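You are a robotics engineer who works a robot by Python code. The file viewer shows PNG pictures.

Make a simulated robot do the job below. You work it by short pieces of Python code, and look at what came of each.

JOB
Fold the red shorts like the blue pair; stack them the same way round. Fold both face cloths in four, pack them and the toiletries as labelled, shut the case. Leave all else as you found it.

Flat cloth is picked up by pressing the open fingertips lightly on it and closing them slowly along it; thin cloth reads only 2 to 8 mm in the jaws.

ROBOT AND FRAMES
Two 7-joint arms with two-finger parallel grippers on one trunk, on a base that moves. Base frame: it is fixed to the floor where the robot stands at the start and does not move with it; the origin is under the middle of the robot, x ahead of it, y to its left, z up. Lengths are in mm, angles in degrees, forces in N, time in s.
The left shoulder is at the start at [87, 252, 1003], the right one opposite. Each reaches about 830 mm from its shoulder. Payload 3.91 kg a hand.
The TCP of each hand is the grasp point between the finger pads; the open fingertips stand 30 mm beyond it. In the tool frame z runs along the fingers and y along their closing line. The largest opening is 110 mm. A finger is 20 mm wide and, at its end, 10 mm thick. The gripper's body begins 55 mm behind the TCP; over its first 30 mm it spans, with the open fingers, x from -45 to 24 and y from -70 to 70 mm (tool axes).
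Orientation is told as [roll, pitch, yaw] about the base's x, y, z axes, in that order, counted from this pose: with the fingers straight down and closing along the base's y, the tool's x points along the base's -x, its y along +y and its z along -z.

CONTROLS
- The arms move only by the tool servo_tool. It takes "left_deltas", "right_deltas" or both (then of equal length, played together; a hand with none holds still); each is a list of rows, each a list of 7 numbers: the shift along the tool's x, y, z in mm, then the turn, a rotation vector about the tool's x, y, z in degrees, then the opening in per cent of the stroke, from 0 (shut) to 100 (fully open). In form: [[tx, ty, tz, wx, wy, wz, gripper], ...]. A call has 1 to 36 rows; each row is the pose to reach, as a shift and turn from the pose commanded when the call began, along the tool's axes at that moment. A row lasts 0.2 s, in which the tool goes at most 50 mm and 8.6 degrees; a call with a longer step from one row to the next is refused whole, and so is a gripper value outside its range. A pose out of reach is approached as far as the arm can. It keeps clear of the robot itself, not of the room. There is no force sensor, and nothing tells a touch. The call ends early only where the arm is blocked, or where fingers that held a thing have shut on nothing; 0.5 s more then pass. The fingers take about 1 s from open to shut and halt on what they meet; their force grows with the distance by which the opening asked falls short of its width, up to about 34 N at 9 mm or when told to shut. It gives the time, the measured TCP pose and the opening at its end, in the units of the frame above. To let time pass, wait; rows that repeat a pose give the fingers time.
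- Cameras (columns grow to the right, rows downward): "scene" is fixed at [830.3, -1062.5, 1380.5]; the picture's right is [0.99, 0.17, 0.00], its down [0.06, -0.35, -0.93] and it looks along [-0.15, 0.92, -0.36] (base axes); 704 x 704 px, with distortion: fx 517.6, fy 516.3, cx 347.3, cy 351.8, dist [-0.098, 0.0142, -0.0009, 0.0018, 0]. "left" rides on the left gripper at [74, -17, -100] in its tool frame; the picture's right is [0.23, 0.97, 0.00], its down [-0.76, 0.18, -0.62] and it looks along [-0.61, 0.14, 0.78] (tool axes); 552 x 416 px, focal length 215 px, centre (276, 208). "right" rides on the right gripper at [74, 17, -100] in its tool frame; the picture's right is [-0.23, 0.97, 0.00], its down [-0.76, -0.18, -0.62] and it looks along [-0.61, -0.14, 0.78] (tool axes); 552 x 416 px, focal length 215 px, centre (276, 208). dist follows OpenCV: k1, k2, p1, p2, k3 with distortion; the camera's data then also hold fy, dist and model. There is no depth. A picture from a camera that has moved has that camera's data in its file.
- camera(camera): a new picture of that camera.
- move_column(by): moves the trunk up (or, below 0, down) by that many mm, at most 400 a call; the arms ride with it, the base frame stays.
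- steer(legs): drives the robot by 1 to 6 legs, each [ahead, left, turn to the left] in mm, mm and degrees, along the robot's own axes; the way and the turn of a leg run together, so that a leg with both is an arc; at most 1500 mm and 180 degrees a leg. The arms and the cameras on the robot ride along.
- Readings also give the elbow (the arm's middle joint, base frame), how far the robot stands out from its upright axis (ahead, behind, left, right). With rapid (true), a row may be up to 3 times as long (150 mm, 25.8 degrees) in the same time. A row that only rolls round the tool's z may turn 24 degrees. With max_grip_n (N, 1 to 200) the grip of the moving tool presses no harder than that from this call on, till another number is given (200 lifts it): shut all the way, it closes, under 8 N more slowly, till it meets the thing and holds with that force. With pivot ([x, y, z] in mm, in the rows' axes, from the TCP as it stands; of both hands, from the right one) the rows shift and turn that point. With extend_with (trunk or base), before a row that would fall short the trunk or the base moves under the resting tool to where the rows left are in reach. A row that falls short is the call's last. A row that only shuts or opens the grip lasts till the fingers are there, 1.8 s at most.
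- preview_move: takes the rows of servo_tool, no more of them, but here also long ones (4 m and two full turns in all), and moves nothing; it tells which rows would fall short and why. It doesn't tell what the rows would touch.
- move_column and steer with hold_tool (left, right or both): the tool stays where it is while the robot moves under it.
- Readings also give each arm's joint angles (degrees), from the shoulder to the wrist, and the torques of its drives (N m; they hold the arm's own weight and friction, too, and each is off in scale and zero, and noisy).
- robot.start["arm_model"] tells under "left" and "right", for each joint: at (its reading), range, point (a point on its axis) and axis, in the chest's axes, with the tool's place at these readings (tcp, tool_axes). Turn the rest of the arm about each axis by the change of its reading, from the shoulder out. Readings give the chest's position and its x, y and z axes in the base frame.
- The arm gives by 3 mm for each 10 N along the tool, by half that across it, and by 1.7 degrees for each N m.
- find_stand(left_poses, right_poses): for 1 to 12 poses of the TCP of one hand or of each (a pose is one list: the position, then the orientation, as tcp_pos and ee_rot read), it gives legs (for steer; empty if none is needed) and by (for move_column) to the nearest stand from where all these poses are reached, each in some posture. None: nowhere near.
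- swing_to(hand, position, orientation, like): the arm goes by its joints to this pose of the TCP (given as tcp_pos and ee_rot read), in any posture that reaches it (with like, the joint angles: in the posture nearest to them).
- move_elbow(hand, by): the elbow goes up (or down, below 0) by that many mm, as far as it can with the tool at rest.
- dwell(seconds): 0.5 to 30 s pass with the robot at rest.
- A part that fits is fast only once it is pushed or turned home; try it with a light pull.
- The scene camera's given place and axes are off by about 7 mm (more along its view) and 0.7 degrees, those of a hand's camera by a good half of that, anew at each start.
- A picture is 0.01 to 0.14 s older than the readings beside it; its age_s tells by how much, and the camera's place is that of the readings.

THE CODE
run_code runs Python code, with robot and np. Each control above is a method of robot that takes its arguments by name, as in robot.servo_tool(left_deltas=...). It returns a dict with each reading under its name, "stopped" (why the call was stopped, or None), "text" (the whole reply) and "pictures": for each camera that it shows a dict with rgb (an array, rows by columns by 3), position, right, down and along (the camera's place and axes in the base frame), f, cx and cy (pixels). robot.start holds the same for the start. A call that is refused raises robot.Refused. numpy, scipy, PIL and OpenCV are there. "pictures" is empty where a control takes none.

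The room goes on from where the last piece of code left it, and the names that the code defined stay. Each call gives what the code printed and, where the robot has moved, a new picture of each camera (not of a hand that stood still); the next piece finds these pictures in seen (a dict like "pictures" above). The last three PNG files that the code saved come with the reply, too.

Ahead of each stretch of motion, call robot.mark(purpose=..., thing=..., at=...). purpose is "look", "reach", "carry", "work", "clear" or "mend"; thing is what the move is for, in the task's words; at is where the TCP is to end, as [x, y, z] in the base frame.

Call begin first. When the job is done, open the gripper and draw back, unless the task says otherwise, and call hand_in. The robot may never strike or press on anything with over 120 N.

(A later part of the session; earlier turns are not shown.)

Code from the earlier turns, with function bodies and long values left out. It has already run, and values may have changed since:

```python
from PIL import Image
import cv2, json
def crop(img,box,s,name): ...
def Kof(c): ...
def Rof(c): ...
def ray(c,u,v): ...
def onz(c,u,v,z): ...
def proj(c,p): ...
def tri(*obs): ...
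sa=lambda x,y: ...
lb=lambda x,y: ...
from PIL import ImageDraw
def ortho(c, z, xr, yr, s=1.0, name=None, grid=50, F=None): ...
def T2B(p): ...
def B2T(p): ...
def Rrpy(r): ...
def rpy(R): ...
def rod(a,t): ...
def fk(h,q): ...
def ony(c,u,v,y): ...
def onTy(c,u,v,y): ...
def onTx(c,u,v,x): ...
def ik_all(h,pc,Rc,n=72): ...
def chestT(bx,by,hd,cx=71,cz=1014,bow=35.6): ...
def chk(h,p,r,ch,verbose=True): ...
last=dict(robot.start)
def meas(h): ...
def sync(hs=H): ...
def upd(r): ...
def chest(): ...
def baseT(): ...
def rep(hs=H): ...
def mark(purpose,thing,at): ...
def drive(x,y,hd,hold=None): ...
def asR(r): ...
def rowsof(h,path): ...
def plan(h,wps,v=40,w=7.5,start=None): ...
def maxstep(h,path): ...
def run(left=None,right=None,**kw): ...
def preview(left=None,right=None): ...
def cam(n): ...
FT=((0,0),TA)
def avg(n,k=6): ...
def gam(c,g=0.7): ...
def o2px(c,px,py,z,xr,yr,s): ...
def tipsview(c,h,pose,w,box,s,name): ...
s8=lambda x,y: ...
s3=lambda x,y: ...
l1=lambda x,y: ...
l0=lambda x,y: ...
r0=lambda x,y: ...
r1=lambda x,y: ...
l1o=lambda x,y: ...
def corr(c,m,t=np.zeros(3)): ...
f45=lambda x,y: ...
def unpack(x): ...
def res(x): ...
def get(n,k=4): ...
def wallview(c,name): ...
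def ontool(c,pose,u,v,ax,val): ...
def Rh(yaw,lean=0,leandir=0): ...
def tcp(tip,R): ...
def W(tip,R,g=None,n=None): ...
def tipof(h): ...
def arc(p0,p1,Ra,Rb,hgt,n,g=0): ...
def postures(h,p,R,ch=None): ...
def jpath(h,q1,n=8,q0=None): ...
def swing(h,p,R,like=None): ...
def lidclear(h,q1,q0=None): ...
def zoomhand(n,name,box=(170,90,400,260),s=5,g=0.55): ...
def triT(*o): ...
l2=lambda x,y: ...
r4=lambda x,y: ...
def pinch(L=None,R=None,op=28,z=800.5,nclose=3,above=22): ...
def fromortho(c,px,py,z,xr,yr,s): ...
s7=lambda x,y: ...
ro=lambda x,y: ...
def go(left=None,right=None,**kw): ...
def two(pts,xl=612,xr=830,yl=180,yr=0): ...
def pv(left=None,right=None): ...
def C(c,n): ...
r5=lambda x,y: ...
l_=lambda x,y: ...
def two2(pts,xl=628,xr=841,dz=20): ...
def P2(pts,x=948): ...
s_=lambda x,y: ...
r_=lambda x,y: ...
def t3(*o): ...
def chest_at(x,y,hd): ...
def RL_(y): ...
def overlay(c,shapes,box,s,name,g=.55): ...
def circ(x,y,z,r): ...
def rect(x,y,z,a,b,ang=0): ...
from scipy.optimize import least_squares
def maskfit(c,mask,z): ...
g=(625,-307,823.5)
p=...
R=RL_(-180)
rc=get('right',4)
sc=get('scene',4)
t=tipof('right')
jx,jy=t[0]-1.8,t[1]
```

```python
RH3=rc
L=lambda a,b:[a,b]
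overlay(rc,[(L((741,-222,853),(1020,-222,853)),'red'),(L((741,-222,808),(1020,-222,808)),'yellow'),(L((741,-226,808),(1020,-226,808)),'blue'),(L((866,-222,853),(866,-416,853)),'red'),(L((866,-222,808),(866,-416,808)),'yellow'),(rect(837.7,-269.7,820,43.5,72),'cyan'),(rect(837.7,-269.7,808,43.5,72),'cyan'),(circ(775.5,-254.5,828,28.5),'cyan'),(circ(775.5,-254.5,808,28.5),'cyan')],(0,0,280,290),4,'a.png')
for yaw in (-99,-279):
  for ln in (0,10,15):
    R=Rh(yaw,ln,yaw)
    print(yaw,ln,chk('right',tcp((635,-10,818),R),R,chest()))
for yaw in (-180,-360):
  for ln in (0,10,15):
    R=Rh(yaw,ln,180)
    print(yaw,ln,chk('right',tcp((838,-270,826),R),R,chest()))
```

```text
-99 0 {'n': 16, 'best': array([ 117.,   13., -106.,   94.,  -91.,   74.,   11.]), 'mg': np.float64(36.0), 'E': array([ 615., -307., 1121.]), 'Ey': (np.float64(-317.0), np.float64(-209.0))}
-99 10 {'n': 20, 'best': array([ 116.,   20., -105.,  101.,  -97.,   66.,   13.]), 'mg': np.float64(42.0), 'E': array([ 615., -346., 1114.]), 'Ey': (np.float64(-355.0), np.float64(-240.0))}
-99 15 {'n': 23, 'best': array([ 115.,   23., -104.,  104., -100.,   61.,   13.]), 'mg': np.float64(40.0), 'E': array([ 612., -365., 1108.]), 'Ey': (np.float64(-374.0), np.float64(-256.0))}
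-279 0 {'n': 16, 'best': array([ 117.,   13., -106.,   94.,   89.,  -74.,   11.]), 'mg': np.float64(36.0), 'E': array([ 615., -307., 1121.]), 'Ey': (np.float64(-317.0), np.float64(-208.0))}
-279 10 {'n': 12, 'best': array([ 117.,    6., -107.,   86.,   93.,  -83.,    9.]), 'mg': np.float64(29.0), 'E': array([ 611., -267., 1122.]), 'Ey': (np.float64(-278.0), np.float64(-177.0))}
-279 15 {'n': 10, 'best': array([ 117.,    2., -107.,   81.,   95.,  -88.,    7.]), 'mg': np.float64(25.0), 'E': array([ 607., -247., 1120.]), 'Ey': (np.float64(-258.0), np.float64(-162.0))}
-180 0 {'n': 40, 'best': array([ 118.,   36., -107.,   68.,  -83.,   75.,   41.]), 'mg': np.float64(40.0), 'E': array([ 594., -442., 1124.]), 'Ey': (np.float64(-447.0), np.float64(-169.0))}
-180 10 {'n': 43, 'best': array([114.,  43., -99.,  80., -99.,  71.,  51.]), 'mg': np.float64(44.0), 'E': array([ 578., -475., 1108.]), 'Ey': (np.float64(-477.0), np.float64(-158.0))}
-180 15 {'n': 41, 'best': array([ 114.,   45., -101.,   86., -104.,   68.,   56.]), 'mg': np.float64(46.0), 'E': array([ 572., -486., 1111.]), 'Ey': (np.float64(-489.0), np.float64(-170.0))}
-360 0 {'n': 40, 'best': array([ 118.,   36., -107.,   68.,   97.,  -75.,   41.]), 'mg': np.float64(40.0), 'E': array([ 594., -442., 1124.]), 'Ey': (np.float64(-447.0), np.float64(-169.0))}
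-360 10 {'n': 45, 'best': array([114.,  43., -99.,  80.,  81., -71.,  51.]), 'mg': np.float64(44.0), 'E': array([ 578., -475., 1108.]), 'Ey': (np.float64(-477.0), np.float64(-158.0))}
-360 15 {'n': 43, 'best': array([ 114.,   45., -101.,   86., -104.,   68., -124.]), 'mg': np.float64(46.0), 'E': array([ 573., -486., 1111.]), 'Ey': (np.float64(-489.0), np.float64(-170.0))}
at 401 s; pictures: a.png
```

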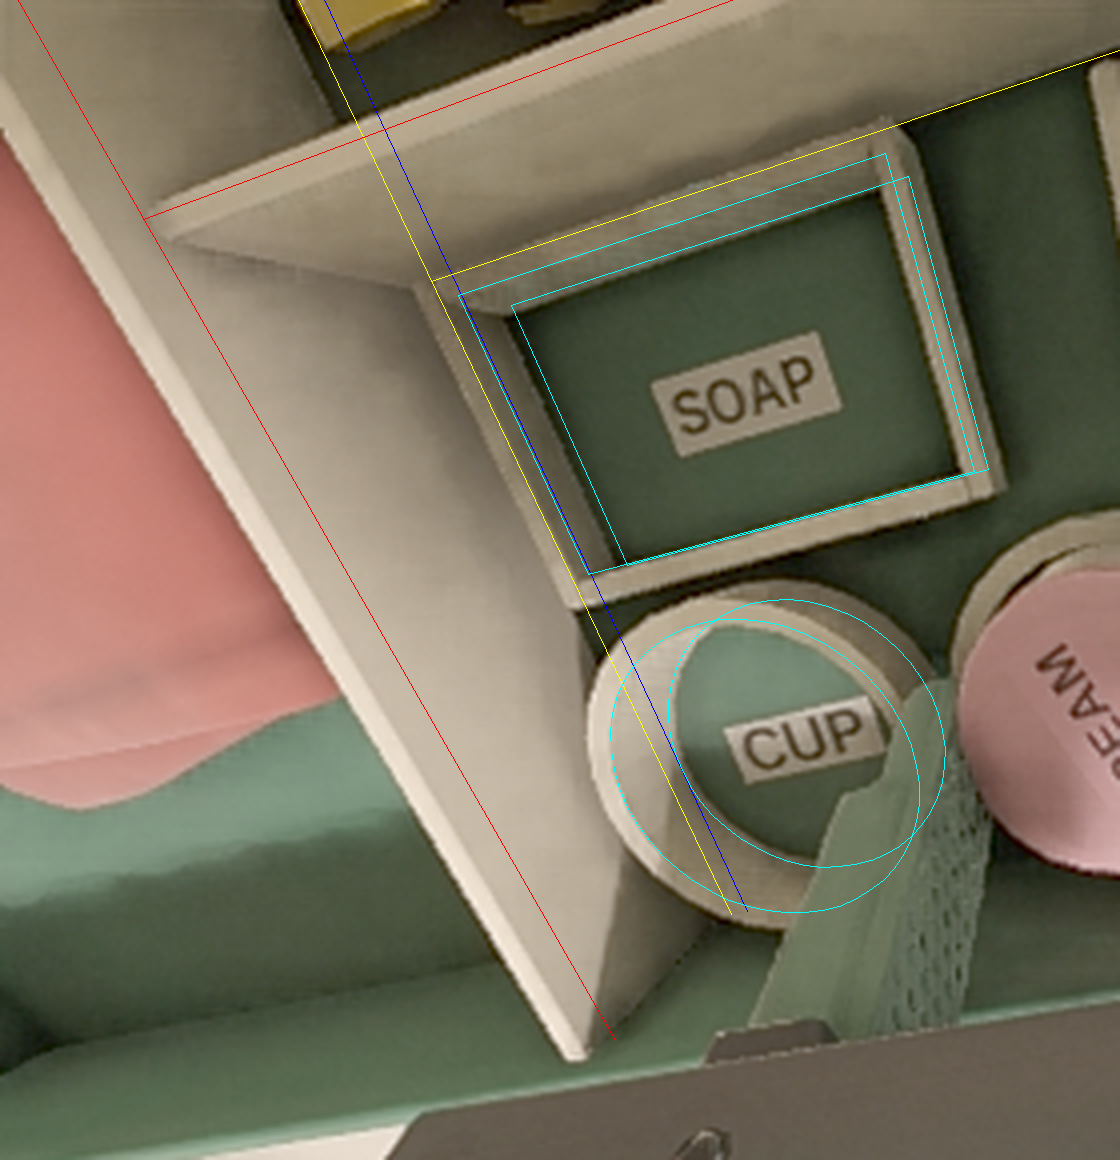

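```python
c=rc;p,R=meas('right')
# ortho picture of plane tool x=+10
ys=np.arange(-60,60,1/8);zs=np.arange(40,-40,-1/8)
Z,Y=np.meshgrid(zs,ys,indexing='ij')
PT=p+np.c_[np.full(Y.size,10),Y.ravel(),Z.ravel()]@R.T
a=np.radians(-11)
PB=np.array([T2B(q) for q in [p,p+R[:,0],p+R[:,1],p+R[:,2]]]);RB=(PB[1:]-PB[0])
P=PB[0]+np.c_[np.full(Y.size,10),Y.ravel(),Z.ravel()]@RB
uv=proj(c,P)
im=cv2.remap(gam(c,.55)['rgb'],uv[:,0].reshape(Y.shape).astype('f4'),uv[:,1].reshape(Y.shape).astype('f4'),cv2.INTER_CUBIC)
im=Image.fromarray(im);d=ImageDraw.Draw(im,'RGBA')
for y in range(-60,61,10): d.line([((y+60)*8,0),((y+60)*8,640)],fill=(0,255,255,70));d.text(((y+60)*8+1,2),str(y),fill=(0,255,255,255))
for z in range(-40,41,10): d.line([(0,(40-z)*8),(960,(40-z)*8)],fill=(0,255,255,70));d.text((2,(40-z)*8),str(z),fill=(0,255,255,255))
im.save('a.png')
```

```text
at 401 s; pictures: a.png
```

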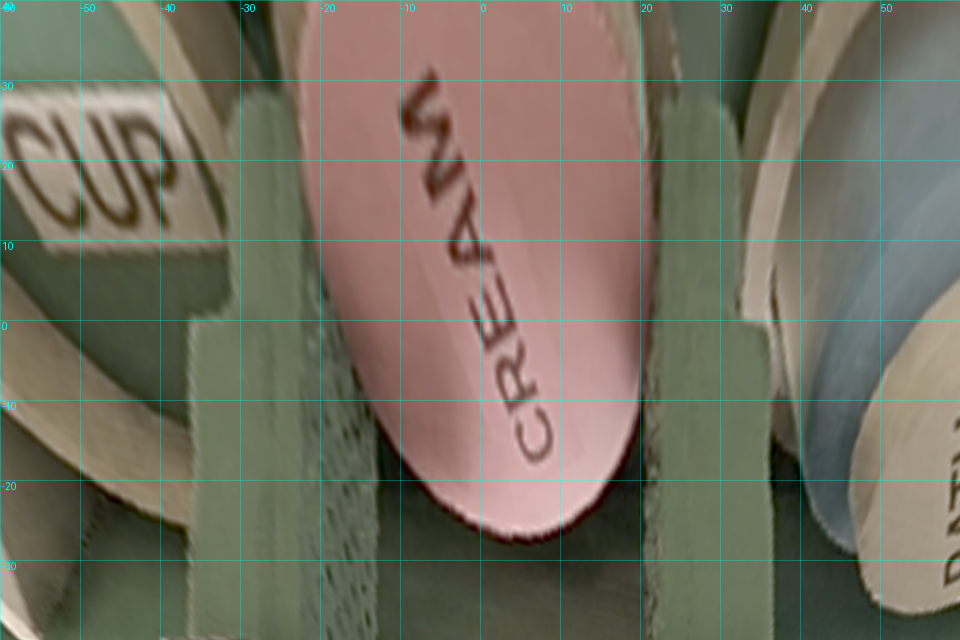

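```python
R=RL_(-180)
mark('clear','cream jar',tcp((768,-320.5,880),R))
go(None,plan('right',[W((778.4,-320.5,832),R,53,1)])); print(last['right_width'])
R2=Rh(-99)
mark('reach','soap',tcp((635.5,-11,862),R2))
p=plan('right',[W((772,-320.5,870),R,53,2),W((755,-295,912),Rh(-170,13,-170),60,2),W((680,-130,915),Rh(-128,5,-128),78,6),W((640,-25,890),R2,86,4),W((635.5,-11,862),R2,86,2)])
go(None,p); rep(['right'])
rc=get('right',4);sc=get('scene',4)
overlay(rc,[(rect(635.5,-11,830,68,38,-9),'red'),(rect(635.5,-11,800,68,38,-9),'cyan')],(126,40,406,260),4,'a.png')
crop(sc['rgb'],(180,330,520,630),3,'b.png')
```

```text
53.6
right T [635.1 -11.1 892.4] [ -0.    0.1 -99. ] w 86.4 err [-0.4 -0.1  0.4] elbow [ 615. -313. 1143.] q [ 120.   14. -102.   96.  -88.   78.   11.]
base [172.4 -88.3  10.8] t 404.8
at 405 s; pictures: scene, right, a.png, b.png
```

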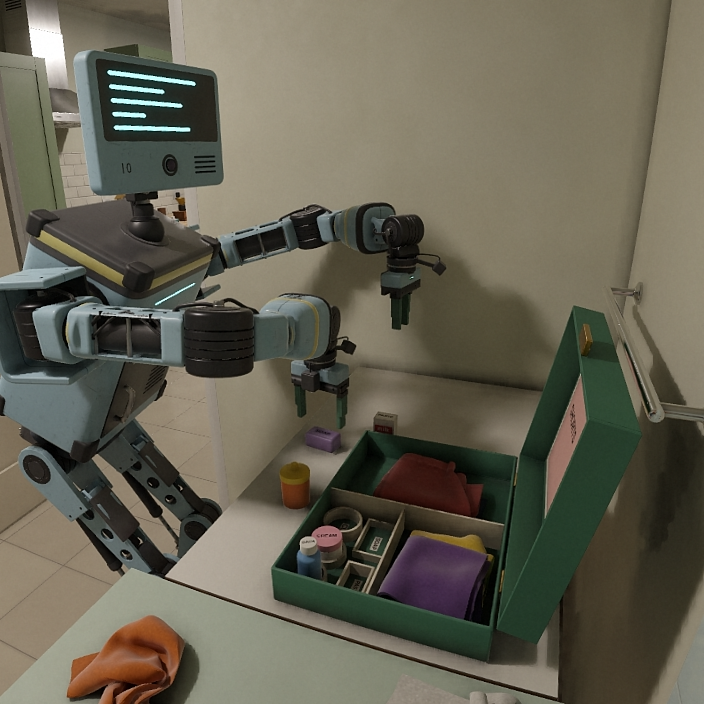

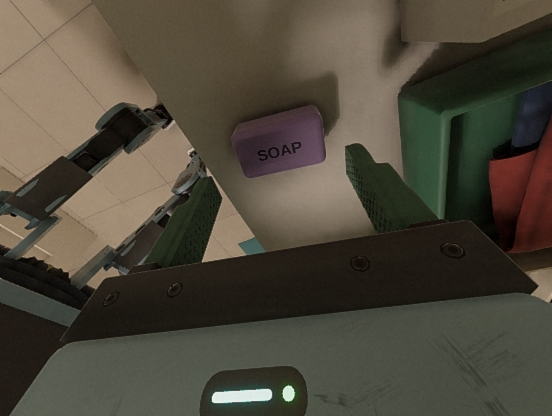

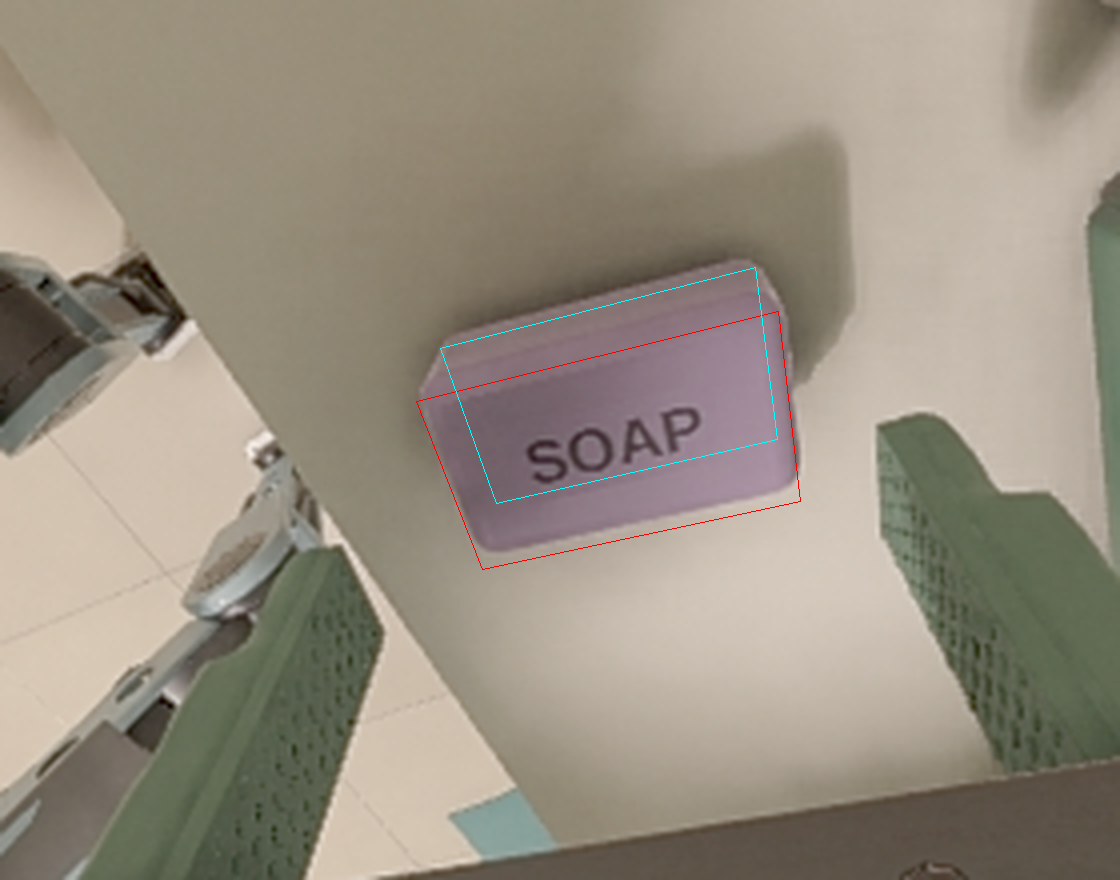

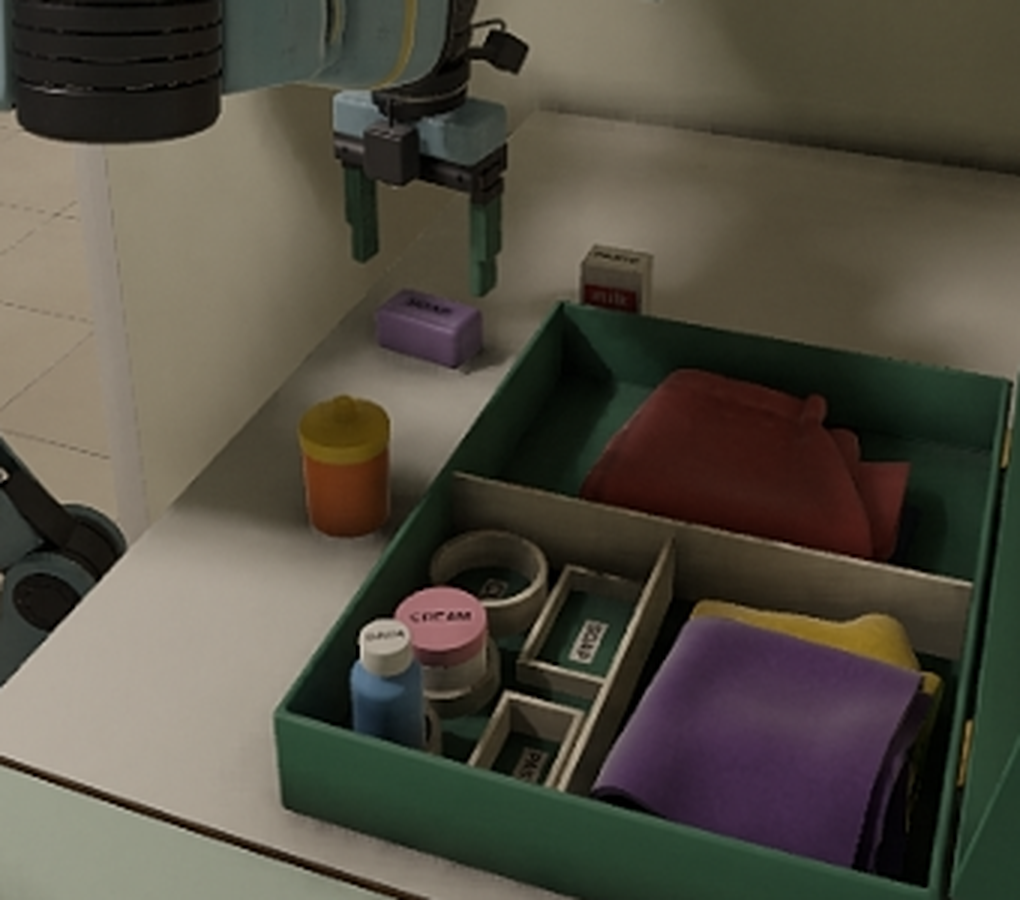

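```python
from scipy.spatial import ConvexHull
def contour(mask):
    cs,_=cv2.findContours((cv2.resize(cv2.GaussianBlur(mask.astype('f4'),(0,0),.6),None,fx=4,fy=4,interpolation=cv2.INTER_LINEAR)>.5).astype('u1'),cv2.RETR_EXTERNAL,cv2.CHAIN_APPROX_NONE)
    k=max(cs,key=len)[:,0,:].astype(float);return ((k+.5)/4-.5)[::3]
SPH=np.array([[np.cos(a)*np.cos(b),np.sin(a)*np.cos(b),np.sin(b)] for a in np.linspace(0,2*np.pi,16,endpoint=False) for b in np.linspace(-np.pi/2,np.pi/2,9)])
def boxpts(x,y,ang,a,b,z0,z1,r):
    K=np.array(rect(x,y,z0+r,a-2*r,b-2*r,ang)+rect(x,y,z1-r,a-2*r,b-2*r,ang));return (K[:,None]+r*SPH[None]).reshape(-1,3)
def sil(c,P,k):
    uv=proj(c,T2B(P));h=ConvexHull(uv);return (k@h.equations[:,:2].T+h.equations[:,2]).max(1)
im=rc['rgb'].astype(int);m=(im[...,2]-im[...,1]>1);m[:,:225]=0;m[:,335:]=0;m[:95]=0;m[190:]=0
k=contour(m);SO1=(rc,k)
for h in (829,832):
    r=least_squares(lambda x:sil(rc,boxpts(x[0],x[1],x[2],x[3],x[4],801,h,4),k),[636,-8,-9,68,38]);print(h,r.x,np.std(r.fun))
```

```text
829 [635.8 -11.3  -8.5  69.4  35.4] 0.692035997467716
832 [636.2 -10.5  -8.6  68.4  33.8] 0.8096207355386879
at 405 s; pictures: none, as the robot has not moved
```

```python
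im=rc['rgb'].astype(float);q=(im[...,2]-im[...,1])/(im[...,1]+1)
print(np.round(q[100:180:4,280],2))
m=q>-.11;m[:,:225]=0;m[:,335:]=0;m[:95]=0;m[190:]=0
k=contour(m);SO1=(rc,k)
for h in (829,832):
    r=least_squares(lambda x:sil(rc,boxpts(x[0],x[1],x[2],x[3],x[4],801,h,4),k),[636,-8,-9,68,38],loss='soft_l1');print(h,r.x,np.std(r.fun))
I=Image.fromarray(gam(rc,.55)['rgb']).crop((216,90,346,190)).resize((1040,800),Image.LANCZOS);d=ImageDraw.Draw(I)
d.line([tuple((p+.5-[216,90])*8) for p in k],fill='red');I.save('a.png')
```

```text
[-0.2 -0.2 -0.2 -0.1 -0.   0.1  0.1  0.1  0.2  0.2  0.2  0.2  0.2  0.1  0.2  0.2  0.2  0.2 -0.1 -0.1]
829 [636.3  -9.8  -8.8  70.8  42.2] 0.6928447692696202
832 [636.6  -9.   -8.9  69.6  40.5] 0.5826433940526373
at 405 s; pictures: a.png
```

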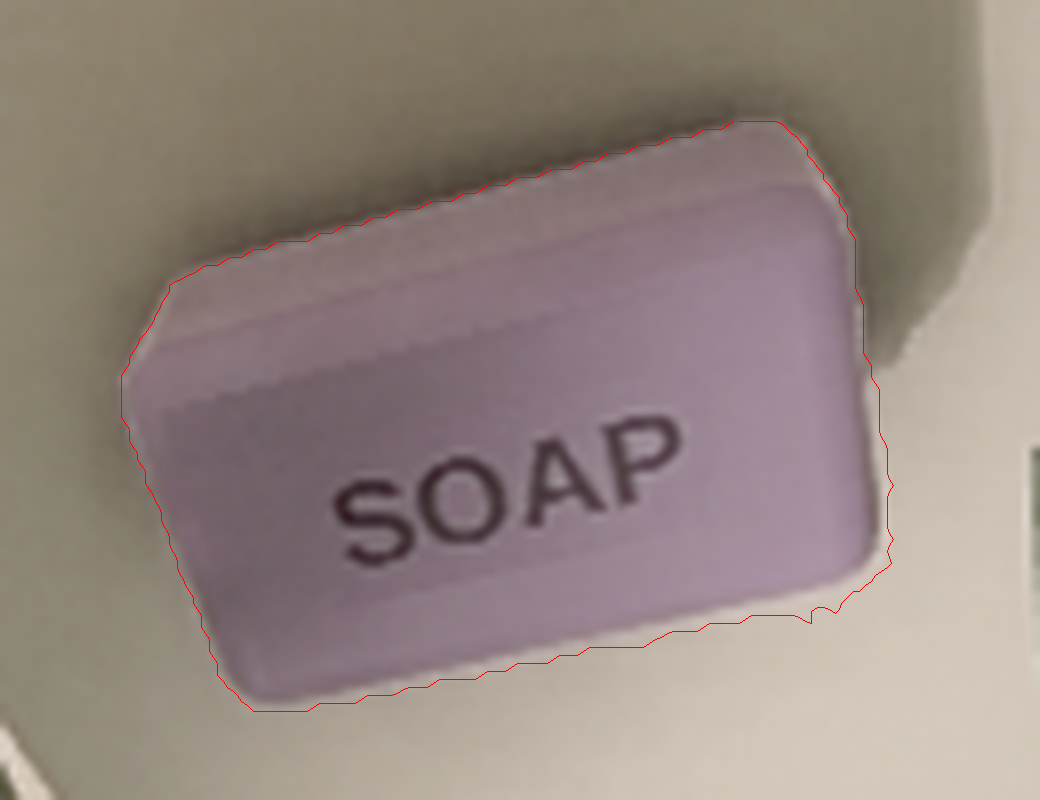

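```python
R=Rh(-98.7);g=(636.6,-8.5,819.5)
mark('reach','soap',tcp(g,R))
go(None,plan('right',[W((636.6,-8.5,838),R,84,2),W(g,R,82,2)]))
go(None,plan('right',[W(g,R,0,1)]),max_grip_n=12); rep(['right'])
rc=get('right',4)
overlay(rc,[(rect(636.3,-8.5,830,68,39,-8.7),'red'),(rect(636.3,-8.5,801,68,39,-8.7),'cyan')],(176,90,376,240),5,'a.png')
SO2=rc;SOg=meas('right')
```

```text
right T [635.8  -8.5 849.9] [  0.    0.2 -99. ] w 69.6 err [-0.8 -0.   0.4] elbow [ 616. -306. 1122.] q [ 118.   13. -106.   94.  -91.   74.   11.]
base [172.4 -88.3  10.8] t 407.3
at 407 s; pictures: scene, right, a.png
```

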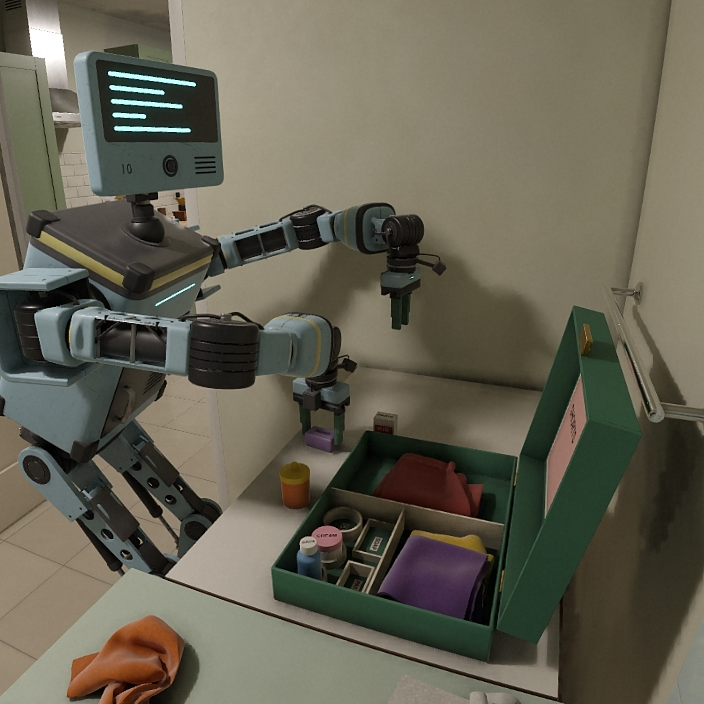

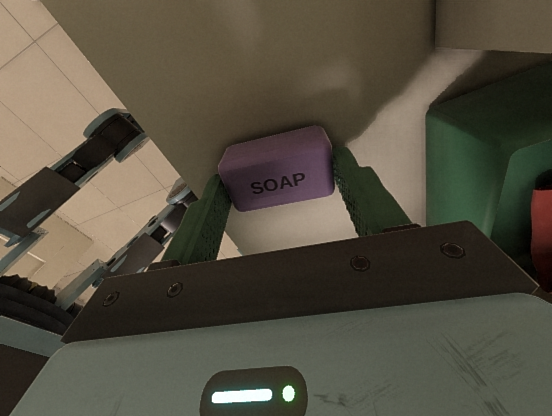

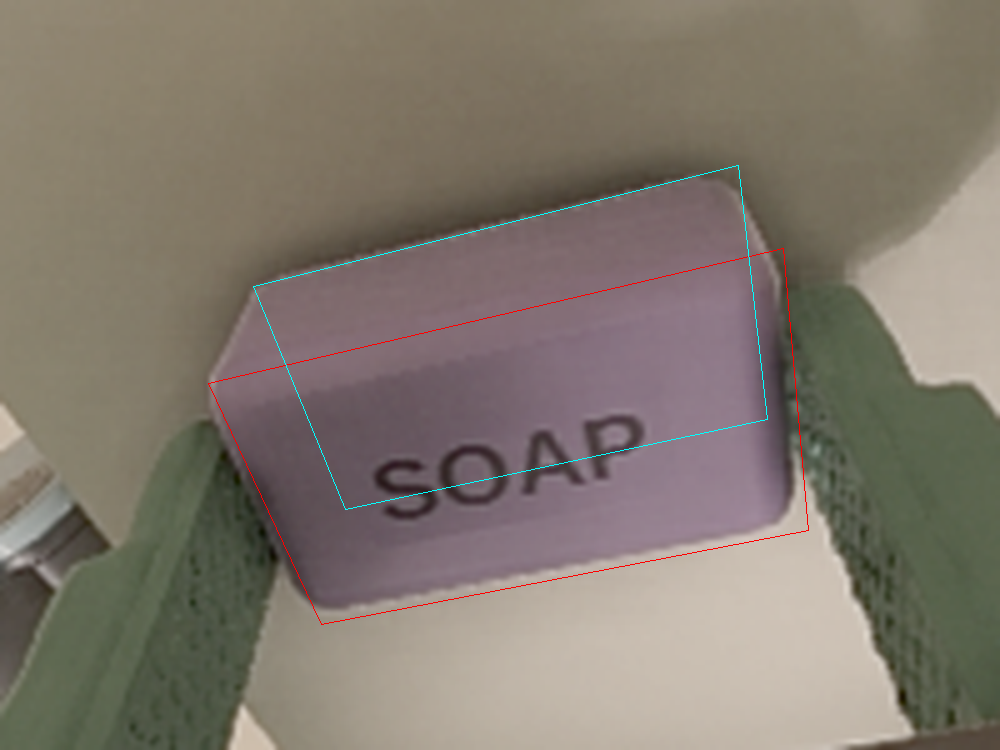

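```python
R=Rh(-98.7);R2=Rh(-180)
mark('carry','soap',tcp((838,-269.7,827.5),R2))
p=plan('right',[W((638,-12,860),R,0,2),W((680,-70,905),Rh(-115),0,3),W((800,-235,908),Rh(-168),0,7),W((838,-270,888),R2,0,3),W((838,-270,858),R2,0,2)])
go(None,p); rep(['right'])
rc=get('right',6);sc=get('scene',4)
t=tipof('right');print(t)
overlay(rc,[(rect(t[0],t[1],t[2]+10,39,70),'red'),(rect(t[0],t[1],t[2]-19,39,70),'yellow'),(rect(837.7,-269.7,820,43.5,72),'cyan'),(rect(837.7,-269.7,820,51,80),'cyan'),(rect(838.2,-366.7,827,34,48),'cyan'),(circ(775.5,-254.5,828,28.5),'cyan'),(L((741,-221,855),(1020,-221,855)),'red')],(146,70,426,270),4,'a.png')
crop(sc['rgb'],(270,460,450,620),5,'b.png')
```

```text
right T [ 837.5 -270.6  887.5] [   0.1   -0.2 -179.9] w 69.6 err [-0.5 -0.6 -0.5] elbow [ 592. -447. 1136.] q [ 120.   38. -105.   69.  -83.   78.   41.]
base [172.4 -88.3  10.8] t 411.1
[ 837.4 -270.6  857.5]
at 411 s; pictures: scene, right, a.png, b.png
```

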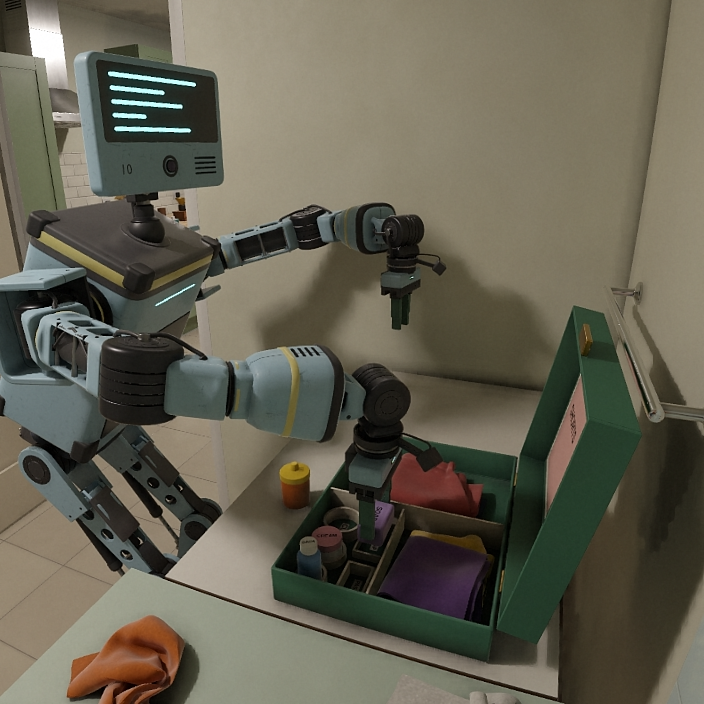

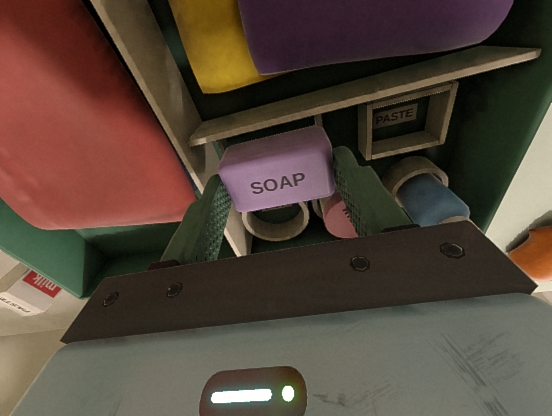

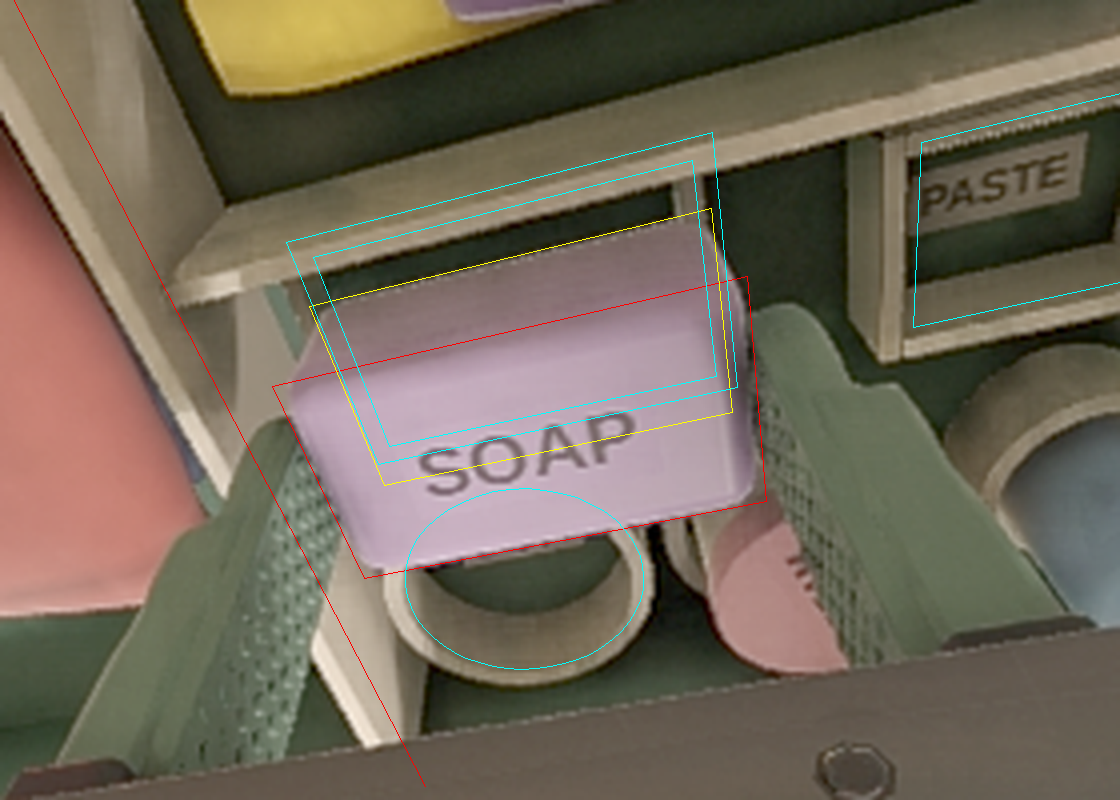

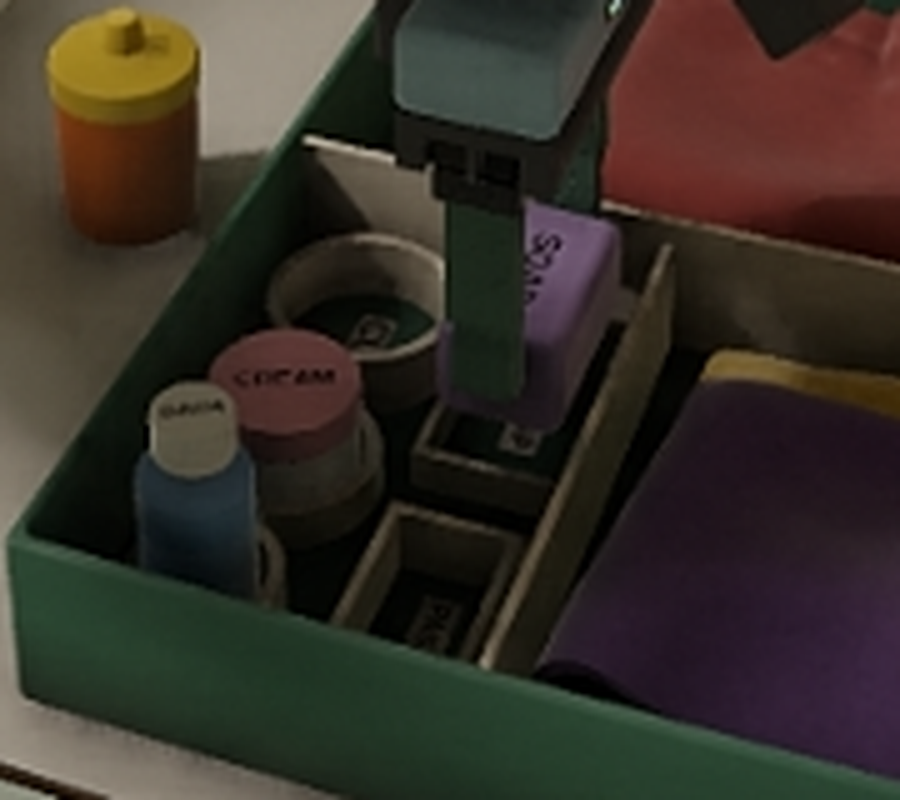

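```python
SO3=rc
a=ortho(gam(rc,.5),820,(800,880),(-320,-210),8,None,F=FT,grid=10)
b=ortho(gam(RH3,.5),820,(800,880),(-320,-210),8,None,F=FT,grid=10)
I=Image.new('RGB',(a.width,a.height*2));I.paste(a,(0,0));I.paste(b,(0,a.height));I.save('a.png')
ortho(gam(rc,.5),827,(740,880),(-420,-210),5,'b.png',F=FT,grid=10)
```

```text
at 411 s; pictures: a.png, b.png
```

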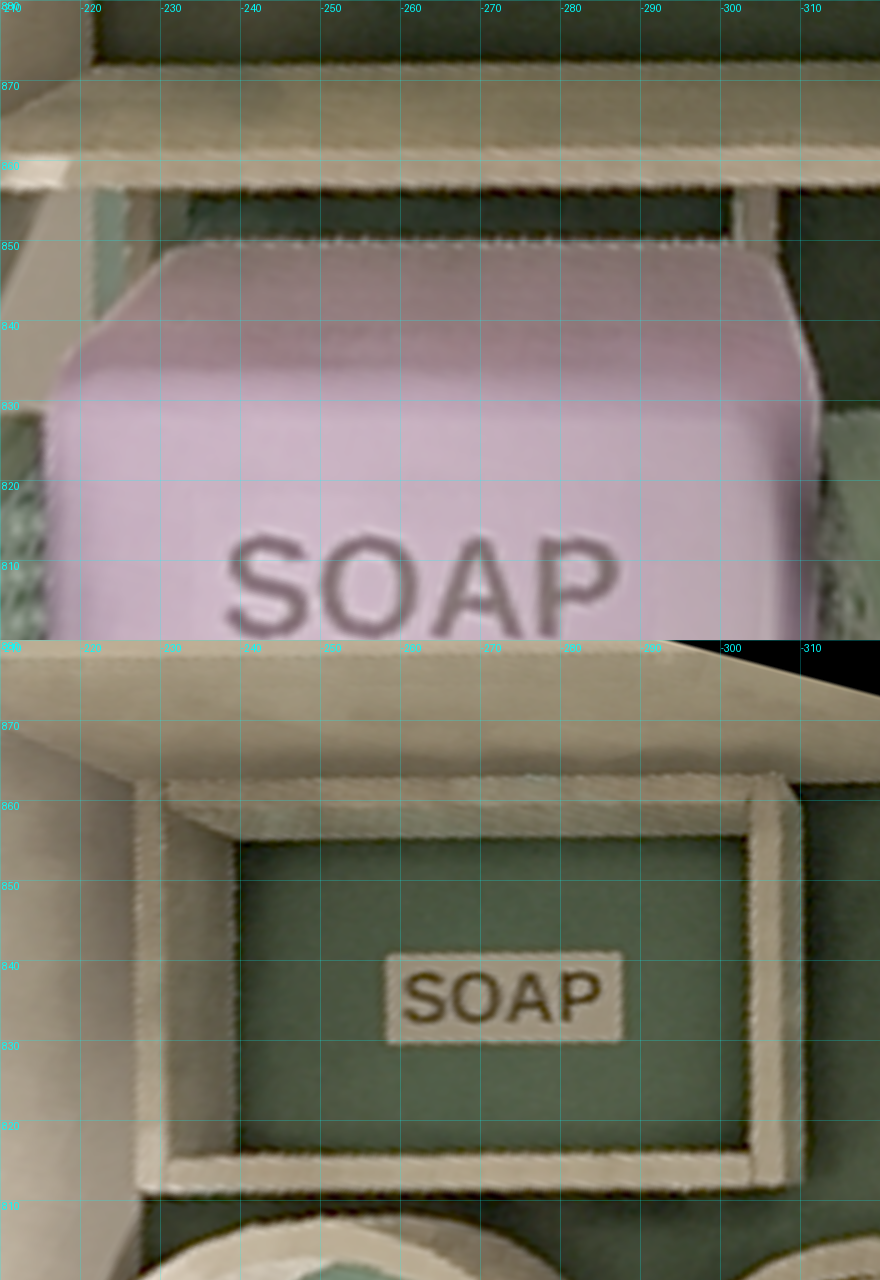

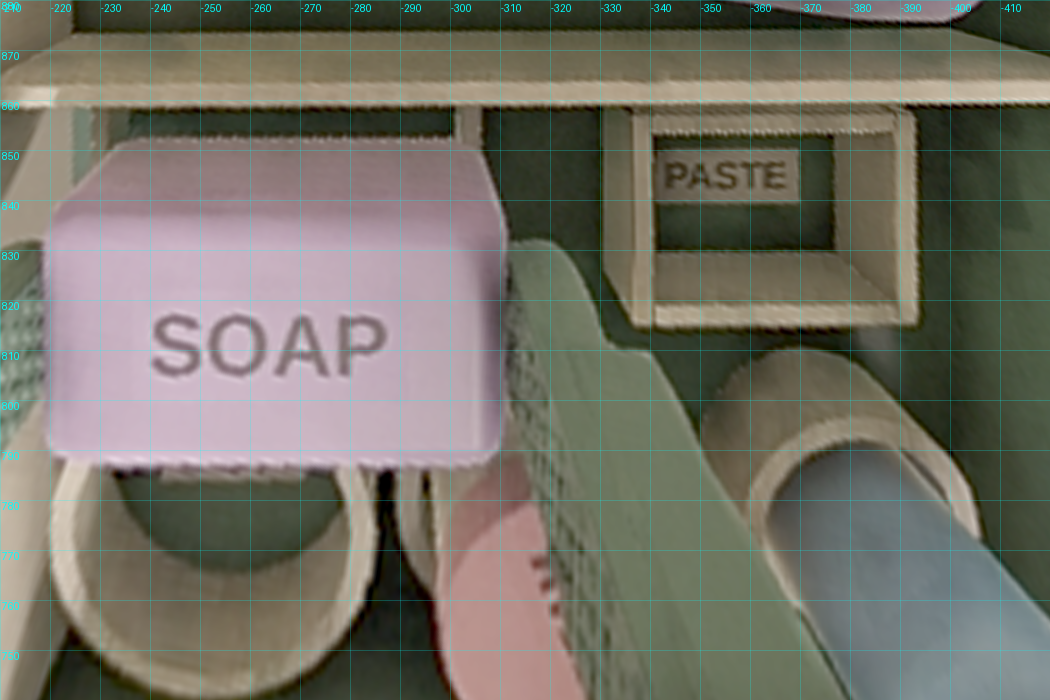

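```python
R2=Rh(-180)
mark('carry','soap',tcp((837.3,-266,827.5),R2))
go(None,plan('right',[W((837.3,-266,849),R2,0,2),W((837.3,-266,838),R2,0,2),W((837.3,-266,828),R2,0,2)])); rep(['right'])
rc=get('right',6);sc=get('scene',4)
t=tipof('right');print(t)
overlay(rc,[(rect(t[0],t[1],t[2]+10,39,70),'red')],(146,70,426,270),4,'a.png')
crop(sc['rgb'],(270,460,450,620),5,'b.png')
```

```text
right T [ 837.  -266.   858.2] [   0.    -0.2 -179.9] w 69.6 err [-0.3  0.   0.2] elbow [ 594. -441. 1122.] q [ 118.   36. -106.   68.  -84.   76.   41.]
base [172.4 -88.3  10.8] t 412.7
[ 836.9 -266.   828.2]
at 413 s; pictures: scene, right, a.png, b.png
```

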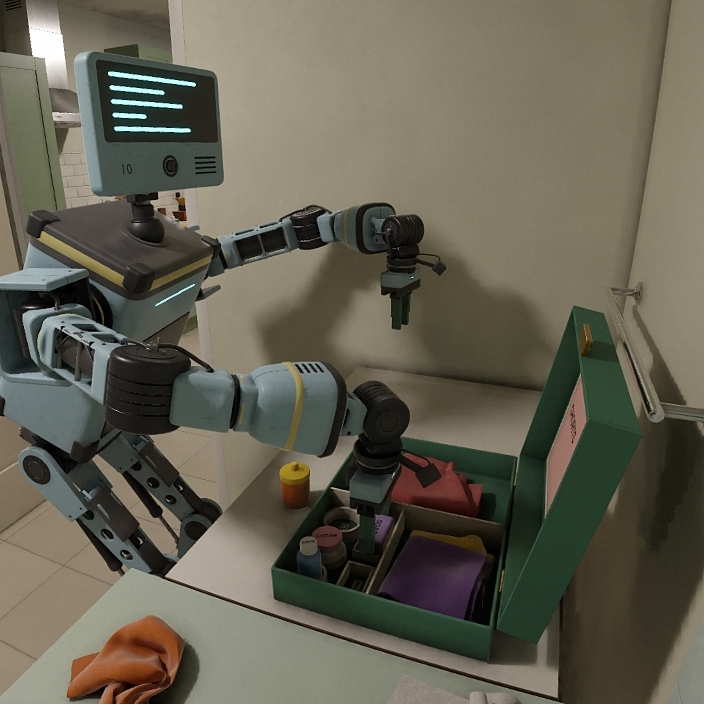

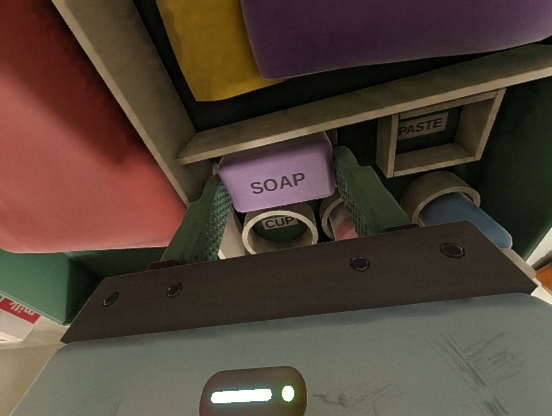

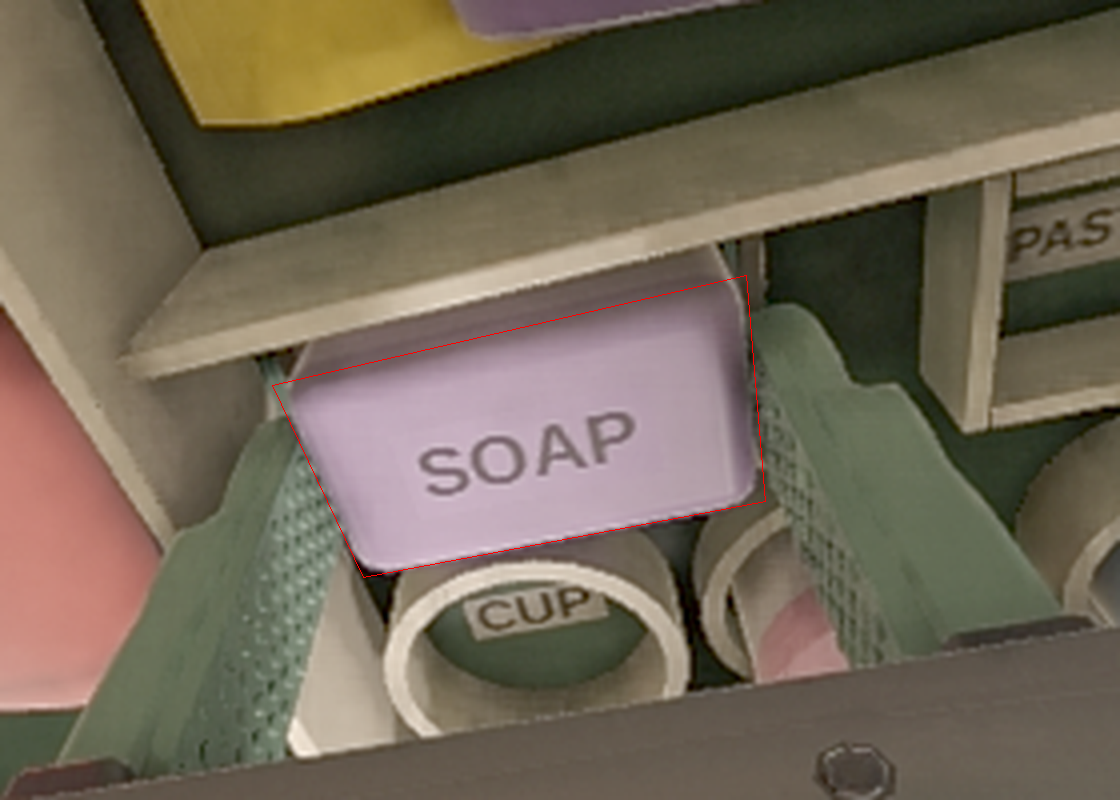

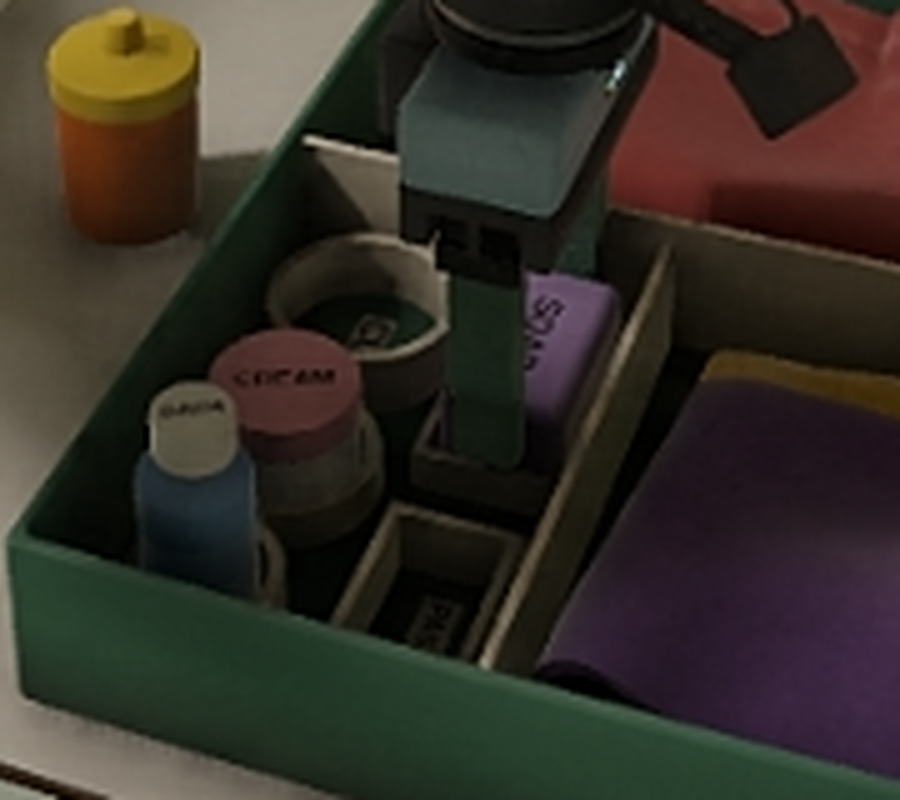

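```python
R=Rh(-180)
mark('clear','soap',tcp((836,-267.5,880),R))
go(None,plan('right',[W((837.3,-267,828),R,75,1)])); print(last['right_width'])
R2=RL_(-165)
print(chk('right',tcp((776,-253,860),R2),R2,chest()),chk('right',tcp((667,-205,852),R2),R2,chest()))
mark('reach','cup',tcp((660,-205,895),R2))
p=plan('right',[W((837,-267.5,866),R,75,2),W((810,-260,903),Rh(-178,3,-178),75,2),W((700,-218,908),Rh(-168,12,-168),75,4),W((660,-205,895),R2,75,3)])
go(None,p); rep(['right'])
rc=get('right',4);sc=get('scene',4)
overlay(rc,[(circ(665,-205,866,26),'red'),(circ(665,-205,801,24),'cyan')],(176,70,376,240),5,'a.png')
crop(sc['rgb'],(180,380,520,680),3,'b.png')
```

```text
74.4
{'n': 28, 'best': array([ 114.,   52.,  -95.,  103., -105.,   73.,   49.]), 'mg': np.float64(41.0), 'E': array([ 550., -522., 1112.]), 'Ey': (np.float64(-522.0), np.float64(-422.0))} {'n': 26, 'best': array([ 135.,   46., -124.,  125., -107.,   62.,   78.]), 'mg': np.float64(19.0), 'E': array([ 560., -498., 1189.]), 'Ey': (np.float64(-520.0), np.float64(-447.0))}
right T [ 651.4 -207.   924.5] [   0.    15.2 -165.1] w 74.4 err [-1.1 -0.   0.5] elbow [ 550. -519. 1167.] q [ 129.   51. -108.  127. -104.   74.   74.]
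base [172.4 -88.3  10.8] t 416.1
at 416 s; pictures: scene, right, a.png, b.png
```

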